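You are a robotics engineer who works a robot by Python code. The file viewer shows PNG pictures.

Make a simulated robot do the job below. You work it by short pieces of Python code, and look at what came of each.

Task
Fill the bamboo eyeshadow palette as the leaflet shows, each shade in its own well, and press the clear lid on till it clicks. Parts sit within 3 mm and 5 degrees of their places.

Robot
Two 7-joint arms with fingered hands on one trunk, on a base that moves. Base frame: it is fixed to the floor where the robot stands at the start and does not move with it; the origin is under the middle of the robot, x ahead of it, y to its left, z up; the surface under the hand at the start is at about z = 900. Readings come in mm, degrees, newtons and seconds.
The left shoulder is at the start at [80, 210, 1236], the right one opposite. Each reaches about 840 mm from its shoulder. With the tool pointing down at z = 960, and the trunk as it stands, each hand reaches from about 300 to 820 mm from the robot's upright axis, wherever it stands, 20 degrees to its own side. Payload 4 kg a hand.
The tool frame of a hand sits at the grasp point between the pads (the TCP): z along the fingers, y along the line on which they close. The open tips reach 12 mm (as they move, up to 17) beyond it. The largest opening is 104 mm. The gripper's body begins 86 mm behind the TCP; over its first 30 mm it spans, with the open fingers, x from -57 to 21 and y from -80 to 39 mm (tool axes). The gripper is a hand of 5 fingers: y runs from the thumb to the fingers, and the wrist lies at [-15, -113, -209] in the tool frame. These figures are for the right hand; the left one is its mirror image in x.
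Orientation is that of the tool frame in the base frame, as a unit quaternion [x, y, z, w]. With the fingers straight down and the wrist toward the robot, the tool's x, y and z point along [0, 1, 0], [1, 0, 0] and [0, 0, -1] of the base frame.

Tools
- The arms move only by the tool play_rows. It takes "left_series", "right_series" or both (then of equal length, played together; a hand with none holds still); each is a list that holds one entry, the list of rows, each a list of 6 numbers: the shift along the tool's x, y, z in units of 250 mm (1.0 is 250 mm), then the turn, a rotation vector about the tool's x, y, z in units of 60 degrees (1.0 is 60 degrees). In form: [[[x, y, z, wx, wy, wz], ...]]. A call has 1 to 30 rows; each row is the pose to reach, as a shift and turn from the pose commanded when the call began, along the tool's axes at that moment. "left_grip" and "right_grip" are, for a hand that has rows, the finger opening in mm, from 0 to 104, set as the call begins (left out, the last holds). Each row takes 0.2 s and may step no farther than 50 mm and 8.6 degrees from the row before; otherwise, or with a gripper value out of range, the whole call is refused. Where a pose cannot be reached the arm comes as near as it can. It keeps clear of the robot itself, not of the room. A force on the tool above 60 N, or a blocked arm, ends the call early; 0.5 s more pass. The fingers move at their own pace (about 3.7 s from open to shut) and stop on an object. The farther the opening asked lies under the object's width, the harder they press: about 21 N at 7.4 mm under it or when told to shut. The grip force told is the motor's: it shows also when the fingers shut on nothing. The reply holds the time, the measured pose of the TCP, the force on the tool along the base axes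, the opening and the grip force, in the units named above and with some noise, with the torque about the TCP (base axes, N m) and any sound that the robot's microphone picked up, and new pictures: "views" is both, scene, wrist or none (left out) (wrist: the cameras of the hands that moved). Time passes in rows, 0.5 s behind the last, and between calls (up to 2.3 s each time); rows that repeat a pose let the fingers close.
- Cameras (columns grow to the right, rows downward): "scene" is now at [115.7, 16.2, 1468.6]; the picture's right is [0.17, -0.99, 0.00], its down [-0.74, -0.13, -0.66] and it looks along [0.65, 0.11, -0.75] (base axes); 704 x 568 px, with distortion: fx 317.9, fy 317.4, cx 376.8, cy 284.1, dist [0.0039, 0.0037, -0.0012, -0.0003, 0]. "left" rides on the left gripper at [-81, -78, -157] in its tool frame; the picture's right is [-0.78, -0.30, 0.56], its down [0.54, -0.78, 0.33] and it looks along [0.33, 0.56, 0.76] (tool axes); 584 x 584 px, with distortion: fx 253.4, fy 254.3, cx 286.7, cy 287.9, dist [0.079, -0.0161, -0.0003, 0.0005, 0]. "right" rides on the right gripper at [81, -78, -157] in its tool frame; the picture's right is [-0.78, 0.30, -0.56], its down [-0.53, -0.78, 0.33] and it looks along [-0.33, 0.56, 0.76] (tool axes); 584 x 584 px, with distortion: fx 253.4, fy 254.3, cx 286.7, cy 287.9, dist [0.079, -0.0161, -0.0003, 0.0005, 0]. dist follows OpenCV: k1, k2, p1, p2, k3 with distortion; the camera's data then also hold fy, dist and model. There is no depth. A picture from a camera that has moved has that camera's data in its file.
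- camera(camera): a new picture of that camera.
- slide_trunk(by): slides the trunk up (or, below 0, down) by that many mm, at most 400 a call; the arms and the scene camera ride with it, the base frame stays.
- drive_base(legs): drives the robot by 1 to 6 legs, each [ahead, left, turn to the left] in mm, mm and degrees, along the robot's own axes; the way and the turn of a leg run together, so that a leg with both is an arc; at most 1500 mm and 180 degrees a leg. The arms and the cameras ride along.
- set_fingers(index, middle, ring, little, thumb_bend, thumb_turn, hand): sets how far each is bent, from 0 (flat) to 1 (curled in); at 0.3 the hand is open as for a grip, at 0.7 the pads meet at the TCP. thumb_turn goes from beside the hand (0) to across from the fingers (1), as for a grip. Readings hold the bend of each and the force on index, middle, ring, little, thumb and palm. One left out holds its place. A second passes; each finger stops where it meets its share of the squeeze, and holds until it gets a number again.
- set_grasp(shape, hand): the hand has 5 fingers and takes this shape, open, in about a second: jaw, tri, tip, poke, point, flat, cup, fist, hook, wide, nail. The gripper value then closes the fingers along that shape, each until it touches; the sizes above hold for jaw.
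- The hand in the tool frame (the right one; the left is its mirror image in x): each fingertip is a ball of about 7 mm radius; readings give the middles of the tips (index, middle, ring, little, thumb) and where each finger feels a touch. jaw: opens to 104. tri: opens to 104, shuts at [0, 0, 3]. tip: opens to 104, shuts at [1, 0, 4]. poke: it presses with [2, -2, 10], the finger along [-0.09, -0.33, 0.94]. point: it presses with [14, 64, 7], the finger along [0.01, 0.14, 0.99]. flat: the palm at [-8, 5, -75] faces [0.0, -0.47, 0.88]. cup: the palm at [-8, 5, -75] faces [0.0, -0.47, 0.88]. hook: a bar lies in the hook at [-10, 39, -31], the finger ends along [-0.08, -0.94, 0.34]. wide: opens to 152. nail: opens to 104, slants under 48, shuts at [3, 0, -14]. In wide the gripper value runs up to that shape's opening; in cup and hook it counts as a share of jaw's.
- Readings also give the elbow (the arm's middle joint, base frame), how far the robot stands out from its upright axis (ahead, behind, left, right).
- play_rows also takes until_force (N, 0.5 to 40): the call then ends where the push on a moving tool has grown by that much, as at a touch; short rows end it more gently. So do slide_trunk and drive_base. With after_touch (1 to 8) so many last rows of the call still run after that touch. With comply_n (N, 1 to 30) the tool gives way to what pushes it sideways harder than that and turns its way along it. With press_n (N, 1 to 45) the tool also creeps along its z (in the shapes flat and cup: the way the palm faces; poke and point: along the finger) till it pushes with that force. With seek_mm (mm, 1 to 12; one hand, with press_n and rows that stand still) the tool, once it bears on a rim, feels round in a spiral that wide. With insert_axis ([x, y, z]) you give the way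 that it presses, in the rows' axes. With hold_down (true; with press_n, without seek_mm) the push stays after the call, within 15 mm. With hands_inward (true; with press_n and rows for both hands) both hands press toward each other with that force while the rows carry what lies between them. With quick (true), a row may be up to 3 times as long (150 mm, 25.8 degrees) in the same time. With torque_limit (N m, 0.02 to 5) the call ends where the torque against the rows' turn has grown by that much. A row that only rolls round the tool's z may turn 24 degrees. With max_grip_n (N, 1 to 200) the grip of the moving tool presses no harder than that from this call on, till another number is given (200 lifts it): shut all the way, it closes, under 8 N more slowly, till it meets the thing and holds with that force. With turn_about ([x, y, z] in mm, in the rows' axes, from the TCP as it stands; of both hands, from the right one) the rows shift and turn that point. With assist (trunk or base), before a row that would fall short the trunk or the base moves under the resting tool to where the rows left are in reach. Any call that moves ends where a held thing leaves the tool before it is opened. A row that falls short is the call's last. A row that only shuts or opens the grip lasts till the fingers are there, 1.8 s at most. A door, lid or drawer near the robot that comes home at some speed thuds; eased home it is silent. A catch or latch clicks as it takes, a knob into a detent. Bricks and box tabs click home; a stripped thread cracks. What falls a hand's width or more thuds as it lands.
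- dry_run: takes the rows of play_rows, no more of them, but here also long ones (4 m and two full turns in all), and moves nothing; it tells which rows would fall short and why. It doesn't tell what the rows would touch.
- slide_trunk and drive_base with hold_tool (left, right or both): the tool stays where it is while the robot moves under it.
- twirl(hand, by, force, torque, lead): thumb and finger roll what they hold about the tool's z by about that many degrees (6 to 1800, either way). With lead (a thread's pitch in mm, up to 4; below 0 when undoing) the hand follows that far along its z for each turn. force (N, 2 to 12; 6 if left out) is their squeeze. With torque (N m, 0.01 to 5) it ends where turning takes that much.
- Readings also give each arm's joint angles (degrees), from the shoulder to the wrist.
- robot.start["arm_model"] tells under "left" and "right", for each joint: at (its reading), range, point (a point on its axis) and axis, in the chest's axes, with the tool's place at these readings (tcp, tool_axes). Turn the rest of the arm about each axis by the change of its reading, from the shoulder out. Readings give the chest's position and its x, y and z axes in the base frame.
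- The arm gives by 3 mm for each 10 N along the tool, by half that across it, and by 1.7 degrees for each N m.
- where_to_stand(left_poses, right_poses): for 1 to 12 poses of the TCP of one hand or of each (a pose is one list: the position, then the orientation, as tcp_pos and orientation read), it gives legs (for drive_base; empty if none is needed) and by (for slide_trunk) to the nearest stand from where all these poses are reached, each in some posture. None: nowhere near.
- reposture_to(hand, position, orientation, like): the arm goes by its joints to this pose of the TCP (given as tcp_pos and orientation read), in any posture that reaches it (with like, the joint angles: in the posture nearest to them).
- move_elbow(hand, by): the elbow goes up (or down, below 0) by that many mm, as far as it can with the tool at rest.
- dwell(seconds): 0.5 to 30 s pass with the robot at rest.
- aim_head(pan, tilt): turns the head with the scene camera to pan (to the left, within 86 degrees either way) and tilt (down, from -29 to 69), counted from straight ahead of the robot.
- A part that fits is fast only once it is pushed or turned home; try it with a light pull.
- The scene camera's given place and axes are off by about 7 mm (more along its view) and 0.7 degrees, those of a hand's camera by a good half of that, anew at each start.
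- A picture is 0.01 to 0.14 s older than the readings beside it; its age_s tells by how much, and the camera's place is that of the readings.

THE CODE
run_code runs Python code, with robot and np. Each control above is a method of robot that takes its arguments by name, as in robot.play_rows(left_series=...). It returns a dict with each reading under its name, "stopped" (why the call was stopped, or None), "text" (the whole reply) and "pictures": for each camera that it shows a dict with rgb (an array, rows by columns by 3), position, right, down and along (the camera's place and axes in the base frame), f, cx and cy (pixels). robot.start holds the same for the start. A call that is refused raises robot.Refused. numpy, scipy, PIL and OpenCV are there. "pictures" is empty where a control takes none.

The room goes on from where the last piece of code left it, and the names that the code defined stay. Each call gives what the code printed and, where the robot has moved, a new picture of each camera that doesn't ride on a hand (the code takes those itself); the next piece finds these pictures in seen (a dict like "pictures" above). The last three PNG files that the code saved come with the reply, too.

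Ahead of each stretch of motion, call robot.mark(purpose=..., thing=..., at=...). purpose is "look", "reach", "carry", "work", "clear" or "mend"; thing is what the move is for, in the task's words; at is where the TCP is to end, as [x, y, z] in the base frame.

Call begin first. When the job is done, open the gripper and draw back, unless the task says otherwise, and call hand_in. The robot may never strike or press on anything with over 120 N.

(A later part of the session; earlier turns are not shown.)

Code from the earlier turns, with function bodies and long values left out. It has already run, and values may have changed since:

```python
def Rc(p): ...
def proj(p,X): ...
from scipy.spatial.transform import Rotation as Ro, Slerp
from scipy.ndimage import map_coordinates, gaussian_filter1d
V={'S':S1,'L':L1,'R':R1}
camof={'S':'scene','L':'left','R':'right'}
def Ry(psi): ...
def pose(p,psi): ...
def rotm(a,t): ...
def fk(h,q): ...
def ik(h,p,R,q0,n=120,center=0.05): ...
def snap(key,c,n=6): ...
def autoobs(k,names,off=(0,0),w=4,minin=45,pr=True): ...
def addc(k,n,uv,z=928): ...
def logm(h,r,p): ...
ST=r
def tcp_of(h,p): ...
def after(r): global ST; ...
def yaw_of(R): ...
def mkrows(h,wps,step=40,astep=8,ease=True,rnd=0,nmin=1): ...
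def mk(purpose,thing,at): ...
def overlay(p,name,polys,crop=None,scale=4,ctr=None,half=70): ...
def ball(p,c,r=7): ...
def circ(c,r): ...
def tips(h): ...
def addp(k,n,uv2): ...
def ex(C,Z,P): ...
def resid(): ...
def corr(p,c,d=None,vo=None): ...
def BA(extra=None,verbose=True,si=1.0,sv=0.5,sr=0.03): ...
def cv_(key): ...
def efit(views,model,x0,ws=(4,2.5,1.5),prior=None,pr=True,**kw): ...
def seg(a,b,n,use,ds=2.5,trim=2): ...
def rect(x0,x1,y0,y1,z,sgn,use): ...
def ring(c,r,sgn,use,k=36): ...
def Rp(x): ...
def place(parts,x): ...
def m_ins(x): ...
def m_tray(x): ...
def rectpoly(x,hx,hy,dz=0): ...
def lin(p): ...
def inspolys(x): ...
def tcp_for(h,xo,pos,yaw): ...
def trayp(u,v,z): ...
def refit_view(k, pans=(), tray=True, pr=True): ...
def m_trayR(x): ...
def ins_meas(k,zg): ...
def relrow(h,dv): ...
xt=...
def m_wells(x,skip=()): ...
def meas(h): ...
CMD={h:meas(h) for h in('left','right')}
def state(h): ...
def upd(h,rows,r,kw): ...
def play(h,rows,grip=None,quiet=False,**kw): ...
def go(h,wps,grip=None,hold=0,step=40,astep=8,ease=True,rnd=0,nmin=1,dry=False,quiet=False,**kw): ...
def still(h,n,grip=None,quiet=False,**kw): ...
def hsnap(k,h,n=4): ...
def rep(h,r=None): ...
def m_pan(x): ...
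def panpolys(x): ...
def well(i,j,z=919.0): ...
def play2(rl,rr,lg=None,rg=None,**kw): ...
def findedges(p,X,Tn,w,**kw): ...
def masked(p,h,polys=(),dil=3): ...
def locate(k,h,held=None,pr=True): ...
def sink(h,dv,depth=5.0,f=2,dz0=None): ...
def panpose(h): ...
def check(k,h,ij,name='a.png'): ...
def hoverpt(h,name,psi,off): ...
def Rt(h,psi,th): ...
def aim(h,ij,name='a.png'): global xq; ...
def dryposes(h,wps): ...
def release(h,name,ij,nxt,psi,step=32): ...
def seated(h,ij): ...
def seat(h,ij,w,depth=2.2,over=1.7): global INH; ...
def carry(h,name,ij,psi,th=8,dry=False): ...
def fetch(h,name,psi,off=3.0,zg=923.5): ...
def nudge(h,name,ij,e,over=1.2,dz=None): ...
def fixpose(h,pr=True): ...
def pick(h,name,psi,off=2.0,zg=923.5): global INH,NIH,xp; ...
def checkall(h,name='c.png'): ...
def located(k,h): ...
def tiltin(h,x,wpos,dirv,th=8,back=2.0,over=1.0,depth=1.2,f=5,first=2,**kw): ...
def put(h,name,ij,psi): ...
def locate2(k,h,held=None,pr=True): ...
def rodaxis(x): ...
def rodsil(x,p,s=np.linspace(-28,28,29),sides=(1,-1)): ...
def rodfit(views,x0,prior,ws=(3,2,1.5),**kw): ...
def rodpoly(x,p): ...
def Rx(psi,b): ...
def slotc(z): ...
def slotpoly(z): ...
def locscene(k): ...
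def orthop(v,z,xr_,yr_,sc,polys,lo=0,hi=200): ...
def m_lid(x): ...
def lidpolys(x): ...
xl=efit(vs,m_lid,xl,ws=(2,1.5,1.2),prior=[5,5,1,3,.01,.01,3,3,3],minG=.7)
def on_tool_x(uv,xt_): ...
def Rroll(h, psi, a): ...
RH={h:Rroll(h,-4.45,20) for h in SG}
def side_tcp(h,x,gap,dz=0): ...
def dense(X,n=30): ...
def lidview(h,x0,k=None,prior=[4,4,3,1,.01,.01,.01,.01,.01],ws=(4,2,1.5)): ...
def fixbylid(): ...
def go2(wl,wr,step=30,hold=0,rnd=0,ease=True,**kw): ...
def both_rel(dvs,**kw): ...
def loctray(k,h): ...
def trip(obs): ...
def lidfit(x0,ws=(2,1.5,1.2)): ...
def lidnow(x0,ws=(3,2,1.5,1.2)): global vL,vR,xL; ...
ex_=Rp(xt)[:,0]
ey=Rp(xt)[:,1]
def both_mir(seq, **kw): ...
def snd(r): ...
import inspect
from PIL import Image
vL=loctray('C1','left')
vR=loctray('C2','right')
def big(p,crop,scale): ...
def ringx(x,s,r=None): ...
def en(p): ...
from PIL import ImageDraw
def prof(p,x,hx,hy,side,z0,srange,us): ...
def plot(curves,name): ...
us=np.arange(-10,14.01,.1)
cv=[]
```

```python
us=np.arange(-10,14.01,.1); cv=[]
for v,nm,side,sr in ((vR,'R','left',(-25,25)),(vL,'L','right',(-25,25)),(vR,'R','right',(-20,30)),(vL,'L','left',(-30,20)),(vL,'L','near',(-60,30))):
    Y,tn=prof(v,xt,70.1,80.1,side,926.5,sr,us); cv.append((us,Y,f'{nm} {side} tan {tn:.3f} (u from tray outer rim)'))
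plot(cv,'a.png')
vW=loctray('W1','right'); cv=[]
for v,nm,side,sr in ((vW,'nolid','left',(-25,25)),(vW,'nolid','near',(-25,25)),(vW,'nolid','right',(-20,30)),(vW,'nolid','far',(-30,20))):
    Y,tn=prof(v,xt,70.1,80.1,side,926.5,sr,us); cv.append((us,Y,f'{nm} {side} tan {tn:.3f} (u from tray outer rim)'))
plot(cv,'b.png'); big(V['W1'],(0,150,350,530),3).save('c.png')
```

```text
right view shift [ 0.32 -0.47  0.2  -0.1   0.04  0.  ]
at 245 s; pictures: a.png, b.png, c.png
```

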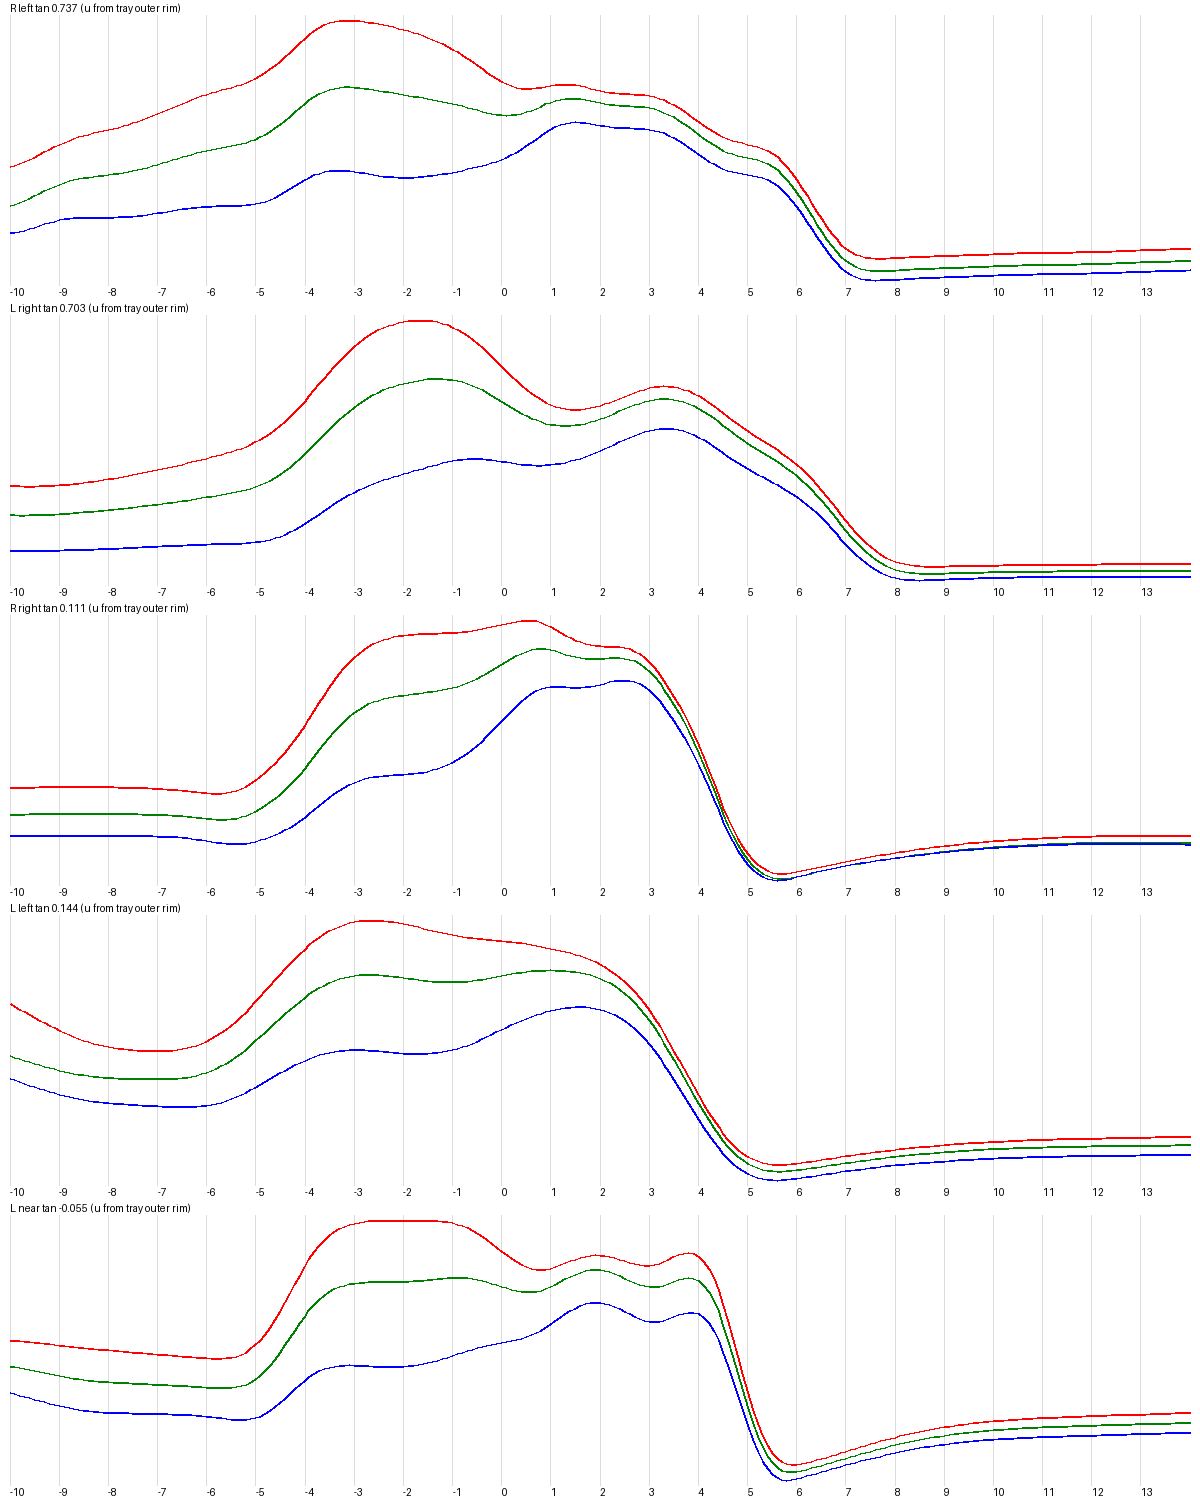

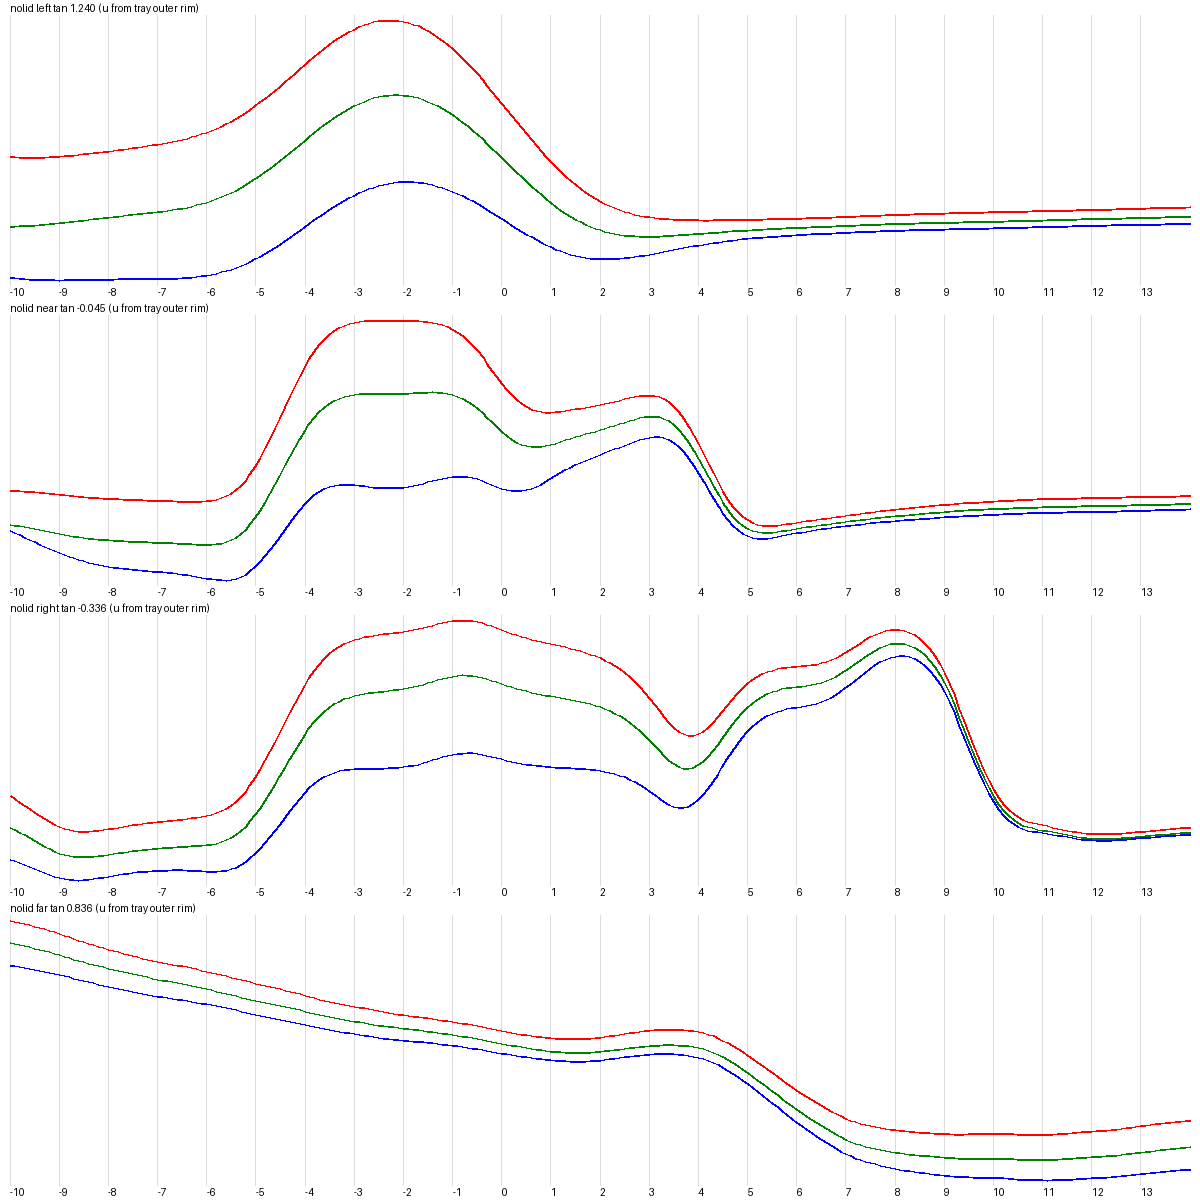

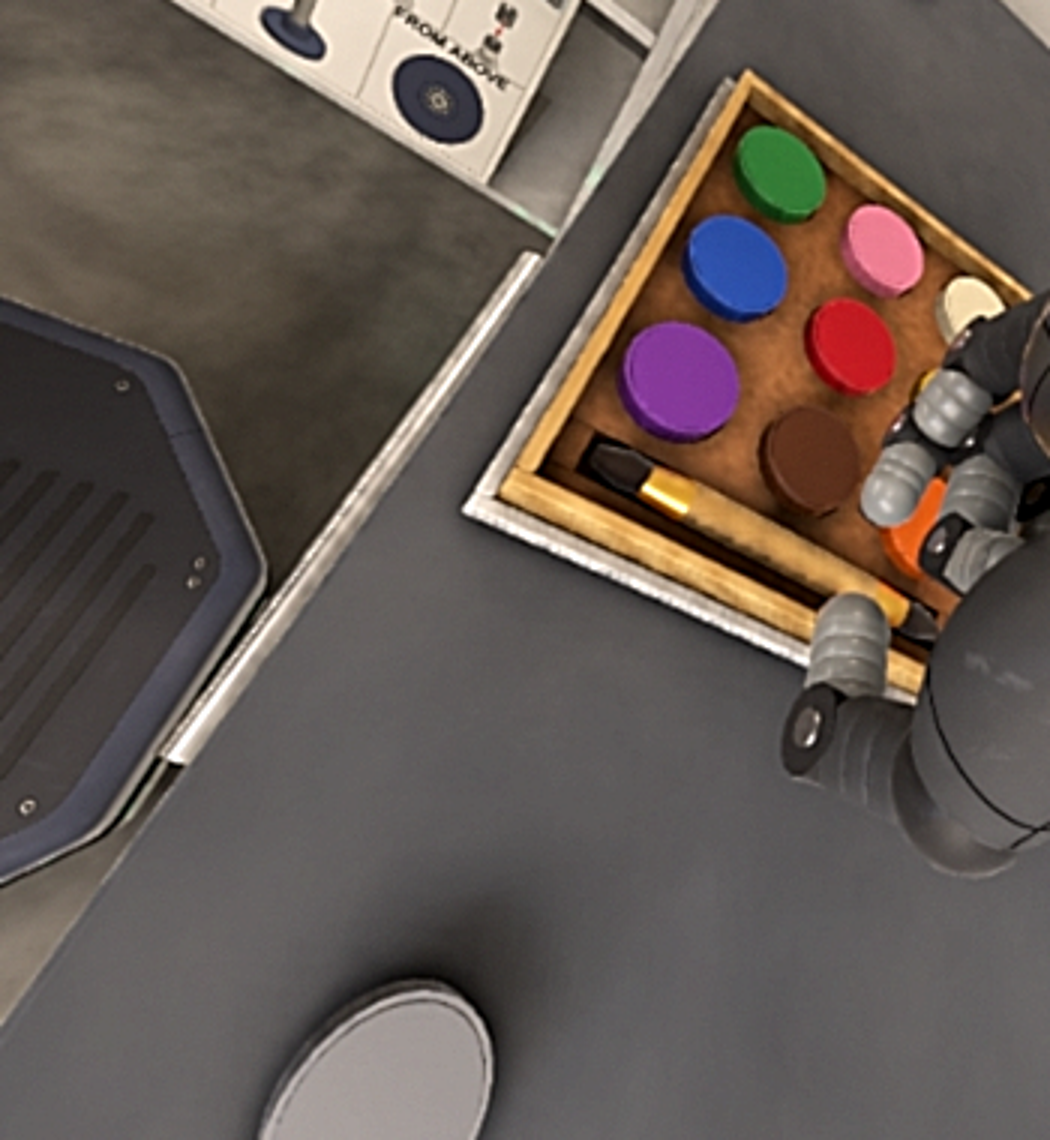

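```python
def rowrot(h,dv,rv):
    Ra=CMD[h][1]; return list(np.r_[Ra.T@np.array(dv,float)/250,Ra.T@np.array(rv,float)/60])
mk('work','clear lid',state('left')[0])
s=[.35,.7,1,1,1]
r=play2([rowrot('left',[0,0,-1.5*k],ey*2.6*k) for k in s],[rowrot('right',[0,0,-1.5*k],ey*2.6*k) for k in s])
snd(r); print(r['left_moment'],r['right_moment'])
hsnap('C3','left',16); hsnap('C4','right',16); snap('C5','scene',24)
vL2=loctray('C3','left'); vR2=loctray('C4','right')
for h,v,k in(('left',vL2,'C3'),('right',vR2,'C4')):
    p_,R_=CMD[h]; d=v['position']-cv_(k)['position']
    print(h,[Rp(xt).T@(p_+R_@np.array(t)+d-xt[:3]) for t in ST[h+'_touch'] if t is not None])
def profs(vl,vr,name):
    cv=[]
    for v,nm,side,sr in ((vr,'R','far',(-40,50)),(vr,'R','left',(-25,25)),(vl,'L','right',(-25,25))):
        Y,tn=prof(v,xt,70.1,80.1,side,926.5,sr,us); cv.append((us,Y,f'{nm} {side} tan {tn:.3f}'))
    plot(cv,name)
profs(vL2,vR2,'a.png')
```

```text
left t 245.7 stop  | tcp [599.87 170.38 940.72] yaw -4.63 tilt [ -2.7  -19.11] F [-2.2, 3.1, 20.4] w 88.7 ff [15.7, 0.1, 0.0, 0.0, 4.1, 0.1] tips [-1.1, 51.8, 3.8] [-1.4, -50.6, 2.7]
    left_mean force [-3.4, 2.87, 20.18]
    left_touch [[3.8, 57.5, 9.1], None, None, None, [5.6, -56.5, 9.9]]
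    meas-pred [-1.63 -1.23  0.99]
right t 245.7 stop  | tcp [588.37  16.48 942.01] yaw -4.13 tilt [ 0.14 20.39] F [-0.6, -2.3, 21.8] w 75.2 ff [15.2, 0.0, 0.0, 0.0, 6.5, 0.0] tips [0.4, 46.5, 4.5] [0.9, -43.8, 5.0]
    right_mean force [-1.42, -2.98, 21.43]
    right_touch [[-4.7, 51.7, 10.6], None, None, None, [-5.6, -49.4, 12.6]]
    meas-pred [-0.95 -0.37  1.84]
None []
[-0.04, -0.65, 0.03] [-0.1, -0.48, -0.03]
left view shift [ 2.22  0.98 -0.93 -0.34 -0.01 -0.03]
right view shift [ 0.27  0.83 -1.44 -0.16  0.03 -0.04]
left [array([55.11, 76.46,  4.14]), array([-58.88,  78.42,   5.21])]
right [array([ 51.84, -77.83,   4.17]), array([-49.28, -78.37,   4.48])]
at 246 s; pictures: scene, a.png
```

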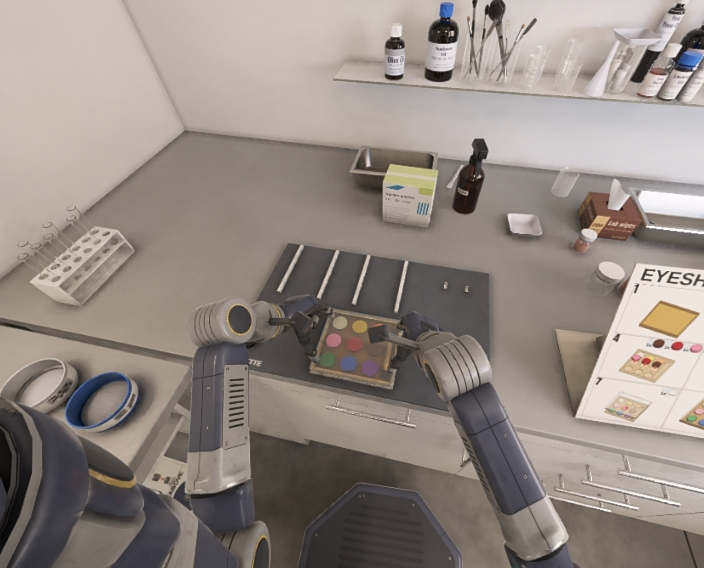

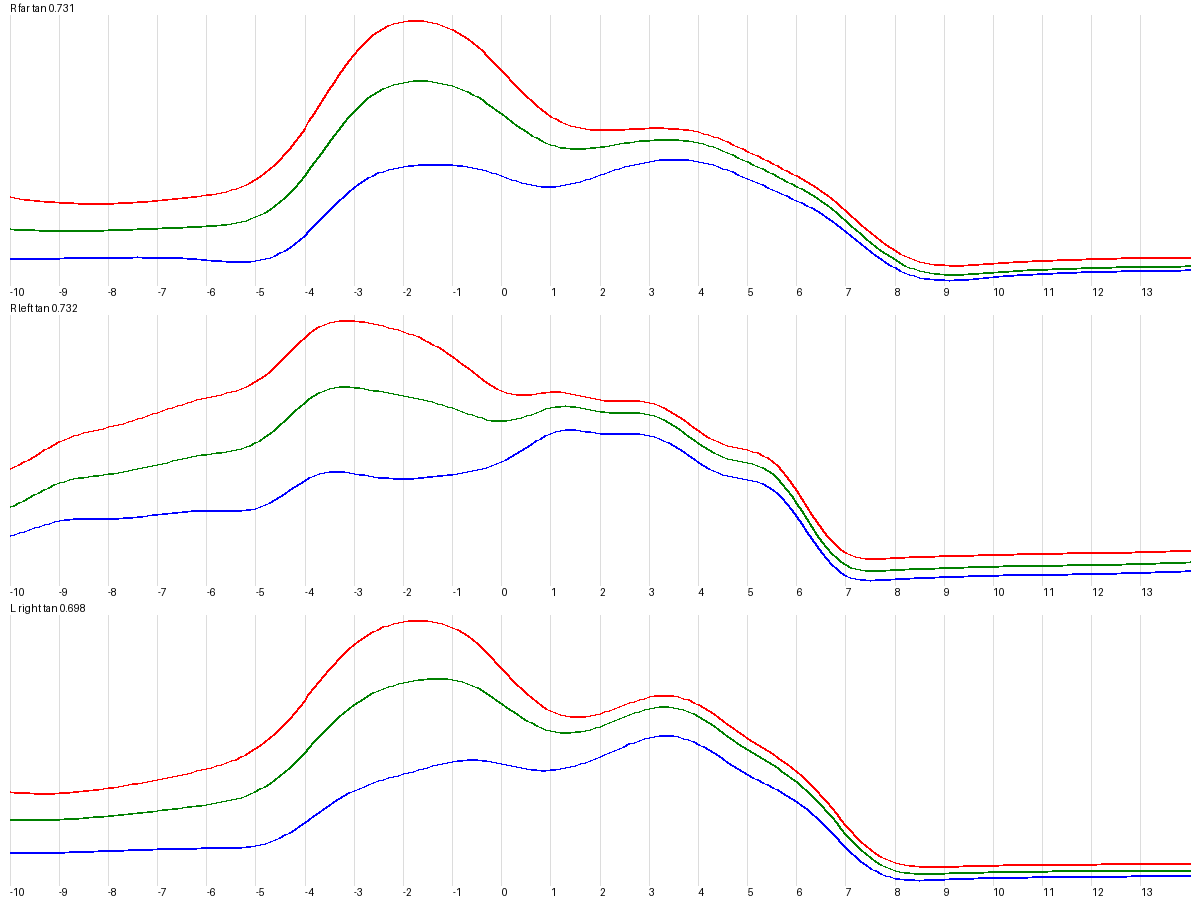

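```python
Rq=Ro.from_rotvec(np.radians(2.6)*ey).as_matrix()
CMD['left']=(np.array([599.5,169.6,931.0]),Rq@Ro.from_quat([0.724,0.668,-0.128,0.116]).as_matrix())
CMD['right']=(np.array([589.6,15.8,932.1]),Rq@Ro.from_quat([0.7215,0.67,0.127,-0.1195]).as_matrix())
xH=np.r_[xt[:2],922.7,xt[3],0,0,73.3,83.3,8]
WP={}
for h in('left','right'):
    p0,_=state(h); e=side_tcp(h,xH,3.5,-1.0); o=ey*(1 if h=='left' else -1)
    top=e.copy(); top[2]=p0[2]+17
    WP[h]=[(p0+[0,0,17],RH[h]),(top+o*1.5,RH[h]),(e,RH[h])]; print(h,p0,e,np.degrees(Ro.from_matrix(RH[h]@CMD[h][1].T).as_rotvec()))
mk('reach','clear lid',WP['right'][-1][0])
r=go2(WP['left'],WP['right'],step=11,rnd=5,lg=102,rg=102); snd(r)
def where():
    global vL,vR
    hsnap('B3','left',10); hsnap('B4','right',10); vL=loctray('B3','left'); vR=loctray('B4','right'); T={}
    for h,v,k in(('left',vL,'B3'),('right',vR,'B4')):
        T[h]=np.array([Rp(xH).T@(t+v['position']-cv_(k)['position']-xH[:3]) for t in tips(h)]); print(h,T[h].round(1).tolist())
    return T
TT=where(); profs(vL,vR,'a.png')
Image.fromarray(np.hstack([V['B3']['rgb'],V['B4']['rgb']])).save('b.png')
```

```text
left [599.5 169.6 931. ] [601.67 187.42 928.43] [-0.32 -2.76  0.19]
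right [589.6  15.8 932.1] [587.22  -2.01 928.43] [-0.3  -2.71 -0.23]
left t 248.3 stop  | tcp [601.35 187.04 928.71] yaw -4.47 tilt [ -1.47 -19.53] F [-0.4, -0.3, -0.4] w 97.3 ff [0.0, 0.1, 0.0, 0.1, 0.0, 0.1] tips [0.0, 57.1, 3.3] [-0.2, -59.3, 2.0]
    meas-pred [-1.09 -1.28  0.96]
right t 248.3 stop  | tcp [587.26  -1.51 927.76] yaw -4.42 tilt [ 1.38 19.57] F [0.2, 0.0, -0.1] w 96.8 ff [0.0, 0.1, 0.0, 0.0, 0.1, 0.1] tips [0.1, 56.9, 2.3] [0.4, -57.9, 1.7]
    meas-pred [ 0.12  1.67 -2.22]
None []
left view shift [ 0.88  0.58 -0.97 -0.47  0.03 -0.12]
right view shift [-0.26 -1.38  0.82 -0.28  0.08  0.07]
left [[56.4, 92.2, 4.1], [-60.0, 92.7, 5.2]]
right [[57.8, -92.4, 2.0], [-57.0, -92.2, 2.9]]
at 248 s; pictures: scene, a.png, b.png
```

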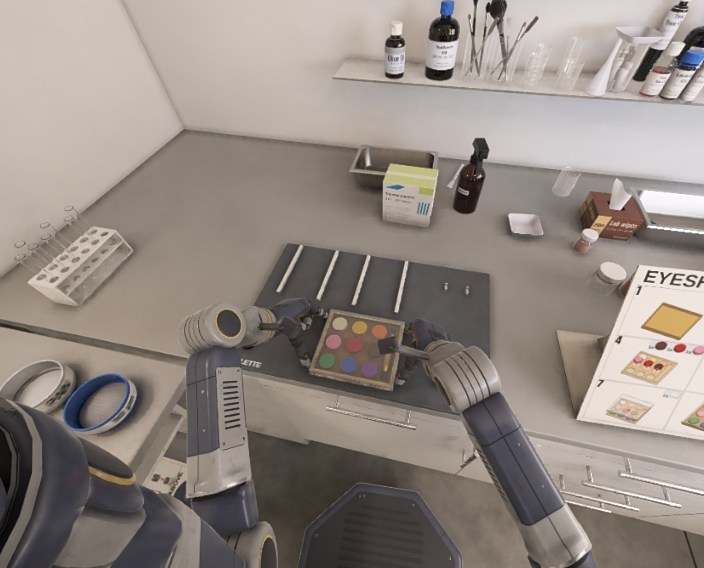

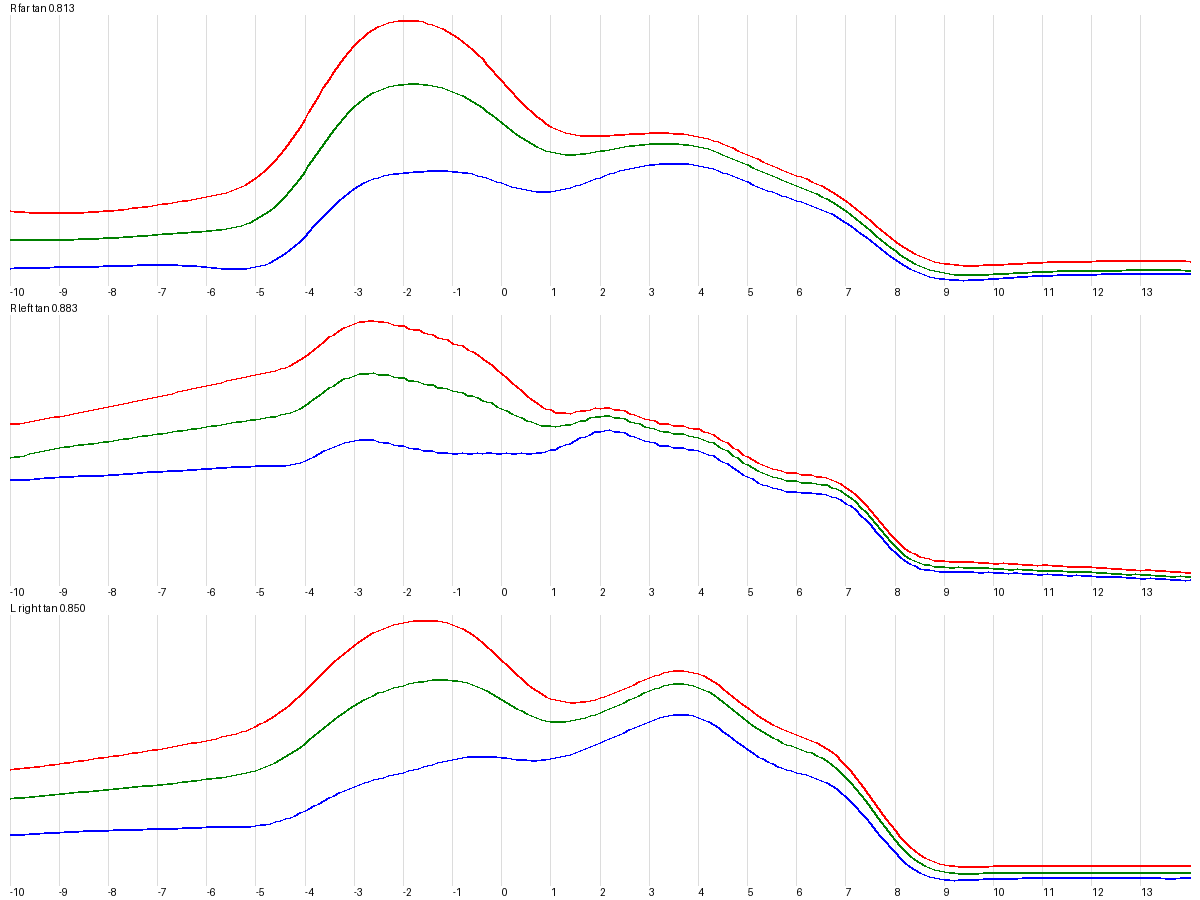

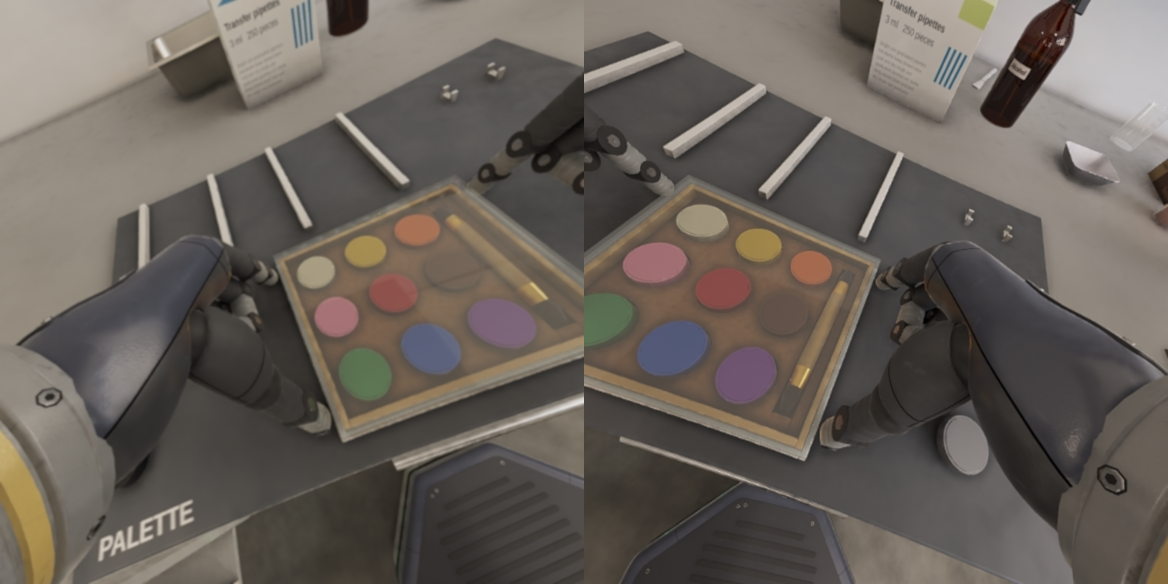

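```python
mk('work','clear lid',state('right')[0]+ey*3+[0,0,3])
sq=[(1.6,1),(3.4,1),(5.2,1),(6.8,1),(6.8,1)]
r=play2([relrow('left',-ey*a+[0,0,-1.8*b]) for a,b in sq],[relrow('right',ey*a) for a,b in sq]); snd(r)
TT=where(); ref={'L':V['B3'],'R':V['B4'],'vL':vL,'vR':vR}; snap('P0','scene',20)
fl,fr=r['left_contact_force'][1],r['right_contact_force'][1]
if not r['stopped'] and fl>1.5 and fr<-1.5:
    r=both_rel([[0,0,z] for z in (0.9,1.8,2.7,3.6,3.6,3.6)],until_force=3); snd(r)
    TT=where(); snap('P1','scene',20); profs(vL,vR,'a.png')
    d=lambda a,b:np.clip(128+3*(a['rgb'].astype(int)-b['rgb']),0,255).astype(np.uint8)
    Image.fromarray(np.hstack([d(V['B3'],ref['L']),d(V['B4'],ref['R'])])).save('b.png')
    Image.fromarray(d(V['P1'],V['P0'])[270:420,260:460]).resize((1200,900),Image.BICUBIC).save('c.png')
```

```text
left t 249.8 stop  | tcp [601.08 180.87 927.02] yaw -4.37 tilt [ -1.41 -19.41] F [-0.8, 4.4, 0.2] w 102.8 ff [2.2, 0.1, 0.0, 0.0, 2.5, 0.1] tips [0.0, 57.1, 3.3] [1.3, -58.7, 1.8]
    left_touch [[-5.7, 57.0, 4.7], None, None, None, [-5.2, -59.3, 4.4]]
    meas-pred [0.85 2.03 0.34]
right t 249.8 stop  | tcp [587.64   5.22 927.71] yaw -4.48 tilt [ 1.41 19.46] F [-1.1, -3.6, 0.3] w 96.3 ff [2.1, 0.0, 0.0, 0.0, 1.9, 0.1] tips [-0.7, 57.3, 3.5] [-0.7, -59.0, 1.3]
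    right_touch [[4.1, 57.0, 4.1], None, None, None, [3.8, -59.4, 2.3]]
    meas-pred [-0.44 -0.17 -0.17]
None []
left view shift [ 0.52 -0.84 -0.05 -0.36  0.04 -0.07]
right view shift [-0.84  0.85  0.71 -0.38 -0.03  0.01]
left [[56.9, 87.7, 1.4], [-58.9, 89.5, 2.2]]
right [[59.2, -88.7, 0.6], [-57.1, -89.2, 2.9]]
left t 251.9 stop stopped in row 6 (left hand): the force on the tool changed by as much | tcp [601.03 181.56 928.56] yaw -4.47 tilt [ -1.52 -19.2 ] F [-1.2, 4.3, -1.3] w 89.4 ff [1.3, 0.1, 0.0, 0.1, 3.0, 0.0] tips [-1.2, 57.5, 3.4] [-0.9, -57.4, 2.4]
    left_mean force [-0.8, 5.84, -1.57]
    left_touch [[-7.1, 58.4, 4.4], None, None, None, [-7.2, -58.0, 3.5]]
    meas-pred [-0.16  2.3  -0.  ]
right t 251.9 stop stopped in row 6 (left hand): the force on the tool changed by as much | tcp [587.74   3.89 927.2 ] yaw -4.42 tilt [ 1.18 19.25] F [-0.5, -5.2, -1.7] w 88.1 ff [1.5, 0.0, 0.1, 0.1, 2.8, 0.0] tips [1.2, 51.5, 3.5] [0.2, -55.8, 1.3]
    right_mean force [-1.78, -5.68, -1.84]
    right_touch [[7.2, 52.1, 5.4], None, None, None, [7.3, -56.7, 4.3]]
    meas-pred [ 0.31 -4.42 -1.68]
stopped in row 6 (left hand): the force on the tool changed by as much as was asked; the commanded pose now lies on the row's line, as far along as the tool got []
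left view shift [ 0.79 -1.86 -0.39 -0.31  0.02 -0.01]
right view shift [-0.31  1.8   0.06 -0.28  0.05  0.05]
left [[56.7, 88.2, 3.4], [-58.2, 89.0, 4.3]]
right [[52.8, -88.8, 1.2], [-54.5, -90.4, 3.6]]
at 262 s; pictures: scene, a.png, b.png, c.png
```

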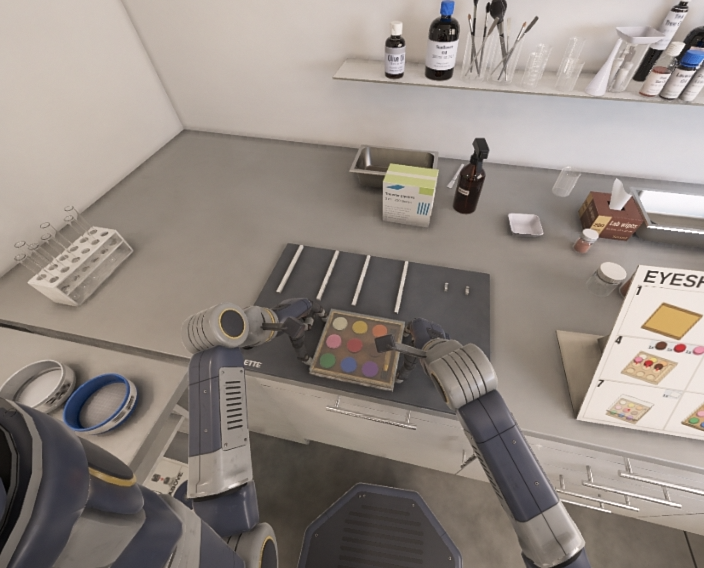

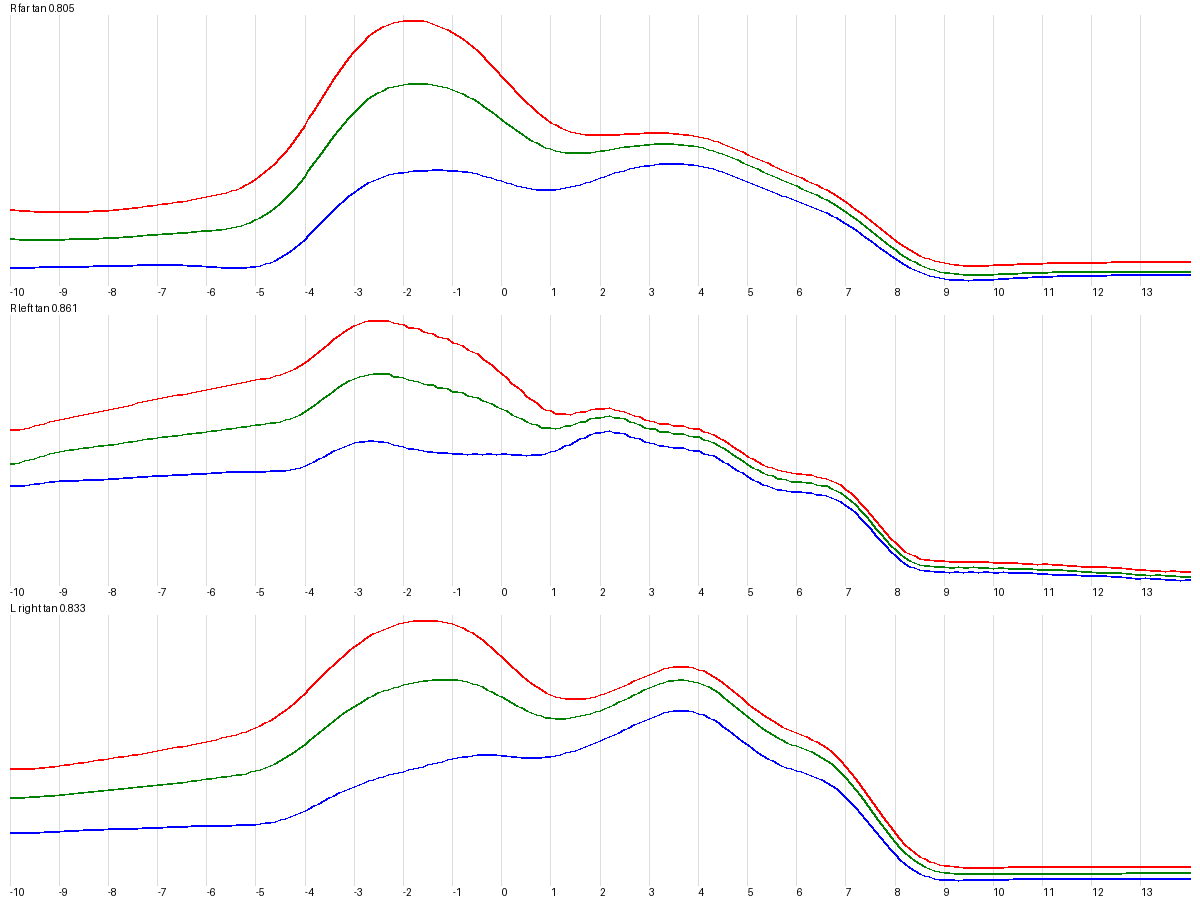

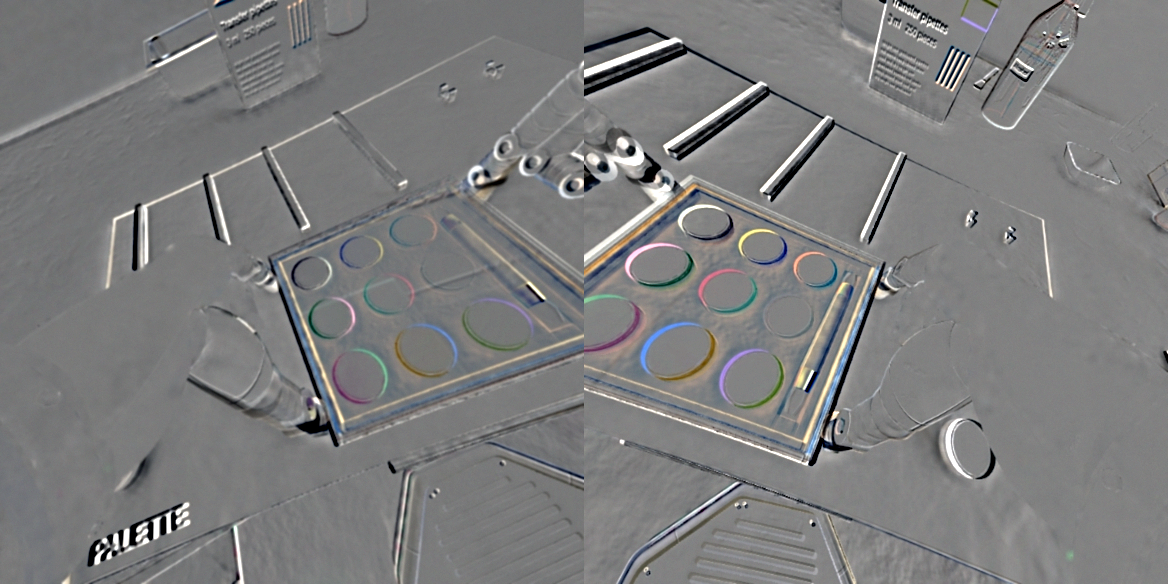

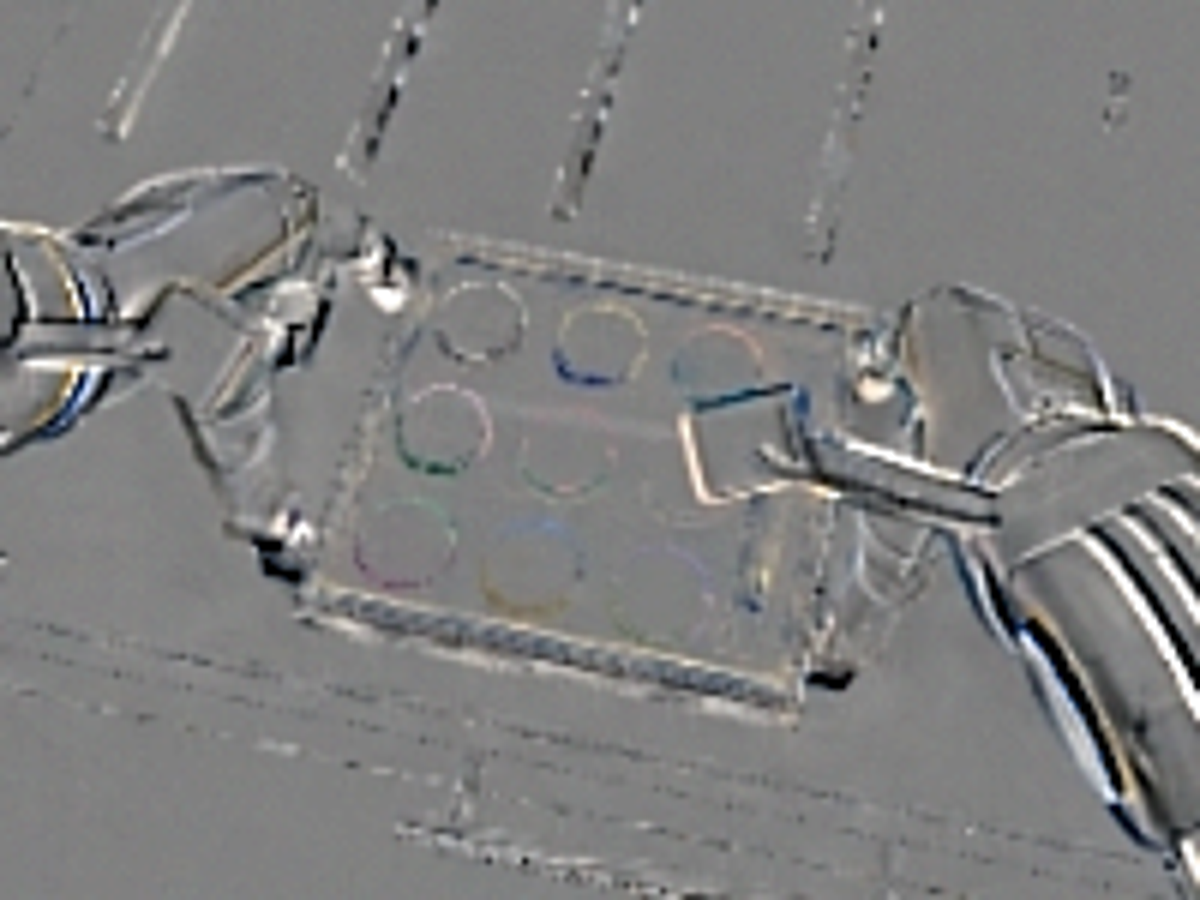

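```python
mk('carry','palette',state('right')[0]+[0,0,-2])
r=both_rel([[0,0,-1.6],[0,0,-3.2]]); snd(r)
seq=[(3,0,0),(9,0,2),(16,-2,14),(26,-8,40),(40,-18,72),(54,-28,100),(62,-34,116),(65,-36,120)]
mk('clear','palette',state('right')[0]-ey*65-ex_*36+[0,0,120])
goal={h:state(h)[0]+(1 if h=='left' else -1)*ey*65-ex_*36+[0,0,120] for h in('left','right')}
r=both_mir(seq,lg=104,rg=104); snd(r)
```

```text
left t 263.1 stop  | tcp [600.96 182.5  925.08] yaw -4.41 tilt [ -1.52 -19.25] F [-0.7, 4.2, 2.3] w 85.0 ff [1.5, 0.0, 0.1, 0.0, 2.6, 0.1] tips [-1.2, 49.7, 4.7] [-0.1, -55.7, 1.5]
    left_touch [[-5.8, 49.1, 6.6], None, None, None, [-6.5, -55.4, 2.5]]
    meas-pred [-0.24  3.13 -0.94]
right t 263.1 stop  | tcp [587.8    3.08 924.52] yaw -4.34 tilt [ 1.02 19.11] F [-0.3, -3.4, 1.2] w 85.1 ff [0.8, 0.1, 0.1, 0.1, 2.3, 0.1] tips [1.5, 48.0, 5.0] [1.0, -55.6, 1.3]
    right_touch [[7.1, 47.7, 5.6], None, None, None, [7.0, -55.5, 3.4]]
    meas-pred [ 0.21 -2.69  1.73]
None []
left t 266.3 stop  | tcp [ 570.08  250.2  1045.3 ] yaw -4.35 tilt [ -1.49 -19.36] F [0.4, -0.5, 0.6] w 98.0 ff [0.1, 0.0, 0.0, 0.0, 0.0, 0.0] tips [0.7, 58.5, 2.2] [0.1, -59.1, 2.0]
    meas-pred [0.23 0.53 0.74]
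right t 266.3 stop  | tcp [ 546.74  -58.58 1045.27] yaw -4.38 tilt [ 1.04 19.18] F [-0.5, 0.3, -0.9] w 93.2 ff [0.0, 0.0, 0.0, 0.1, 0.0, 0.0] tips [-0.5, 58.2, 1.4] [-1.0, -59.5, 2.1]
    meas-pred [-0.75  1.36  2.51]
None []
at 267 s; pictures: scene
```

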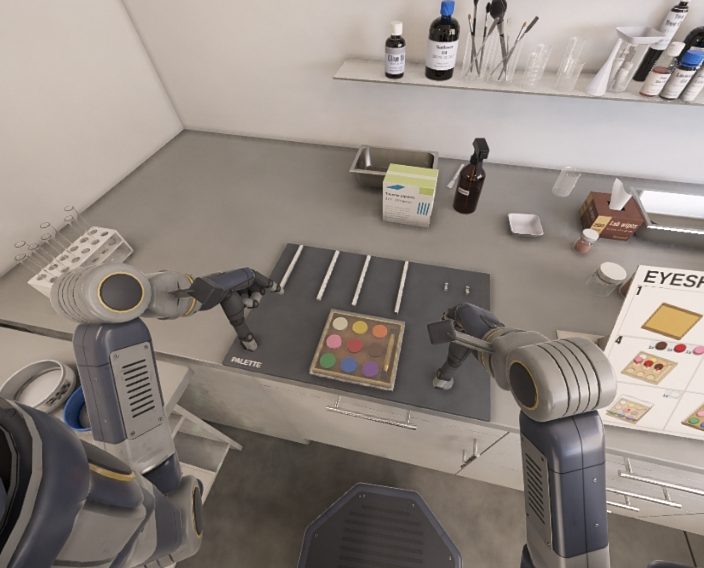

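```python
hsnap('F1','left',10); hsnap('F2','right',10); snap('F0','scene',20)
vL=loctray('F1','left'); vR=loctray('F2','right')
Image.fromarray(np.hstack([V['F1']['rgb'],V['F2']['rgb']])).resize((1752,876),Image.LANCZOS).save('a.png')
Image.fromarray(np.hstack([np.array(big(V['F0'],(295,300,415,400),6)),np.array(Image.fromarray(d(V['F0'],V['P0'])[300:400,295:415]).resize((720,600),Image.BICUBIC))])).save('b.png')
profs(vL,vR,'c.png')
```

```text
left view shift [ 1.07  0.16 -0.32 -0.13 -0.   -0.08]
right view shift [-0.44 -1.41 -0.15 -0.16 -0.04  0.01]
at 278 s; pictures: a.png, b.png, c.png
```

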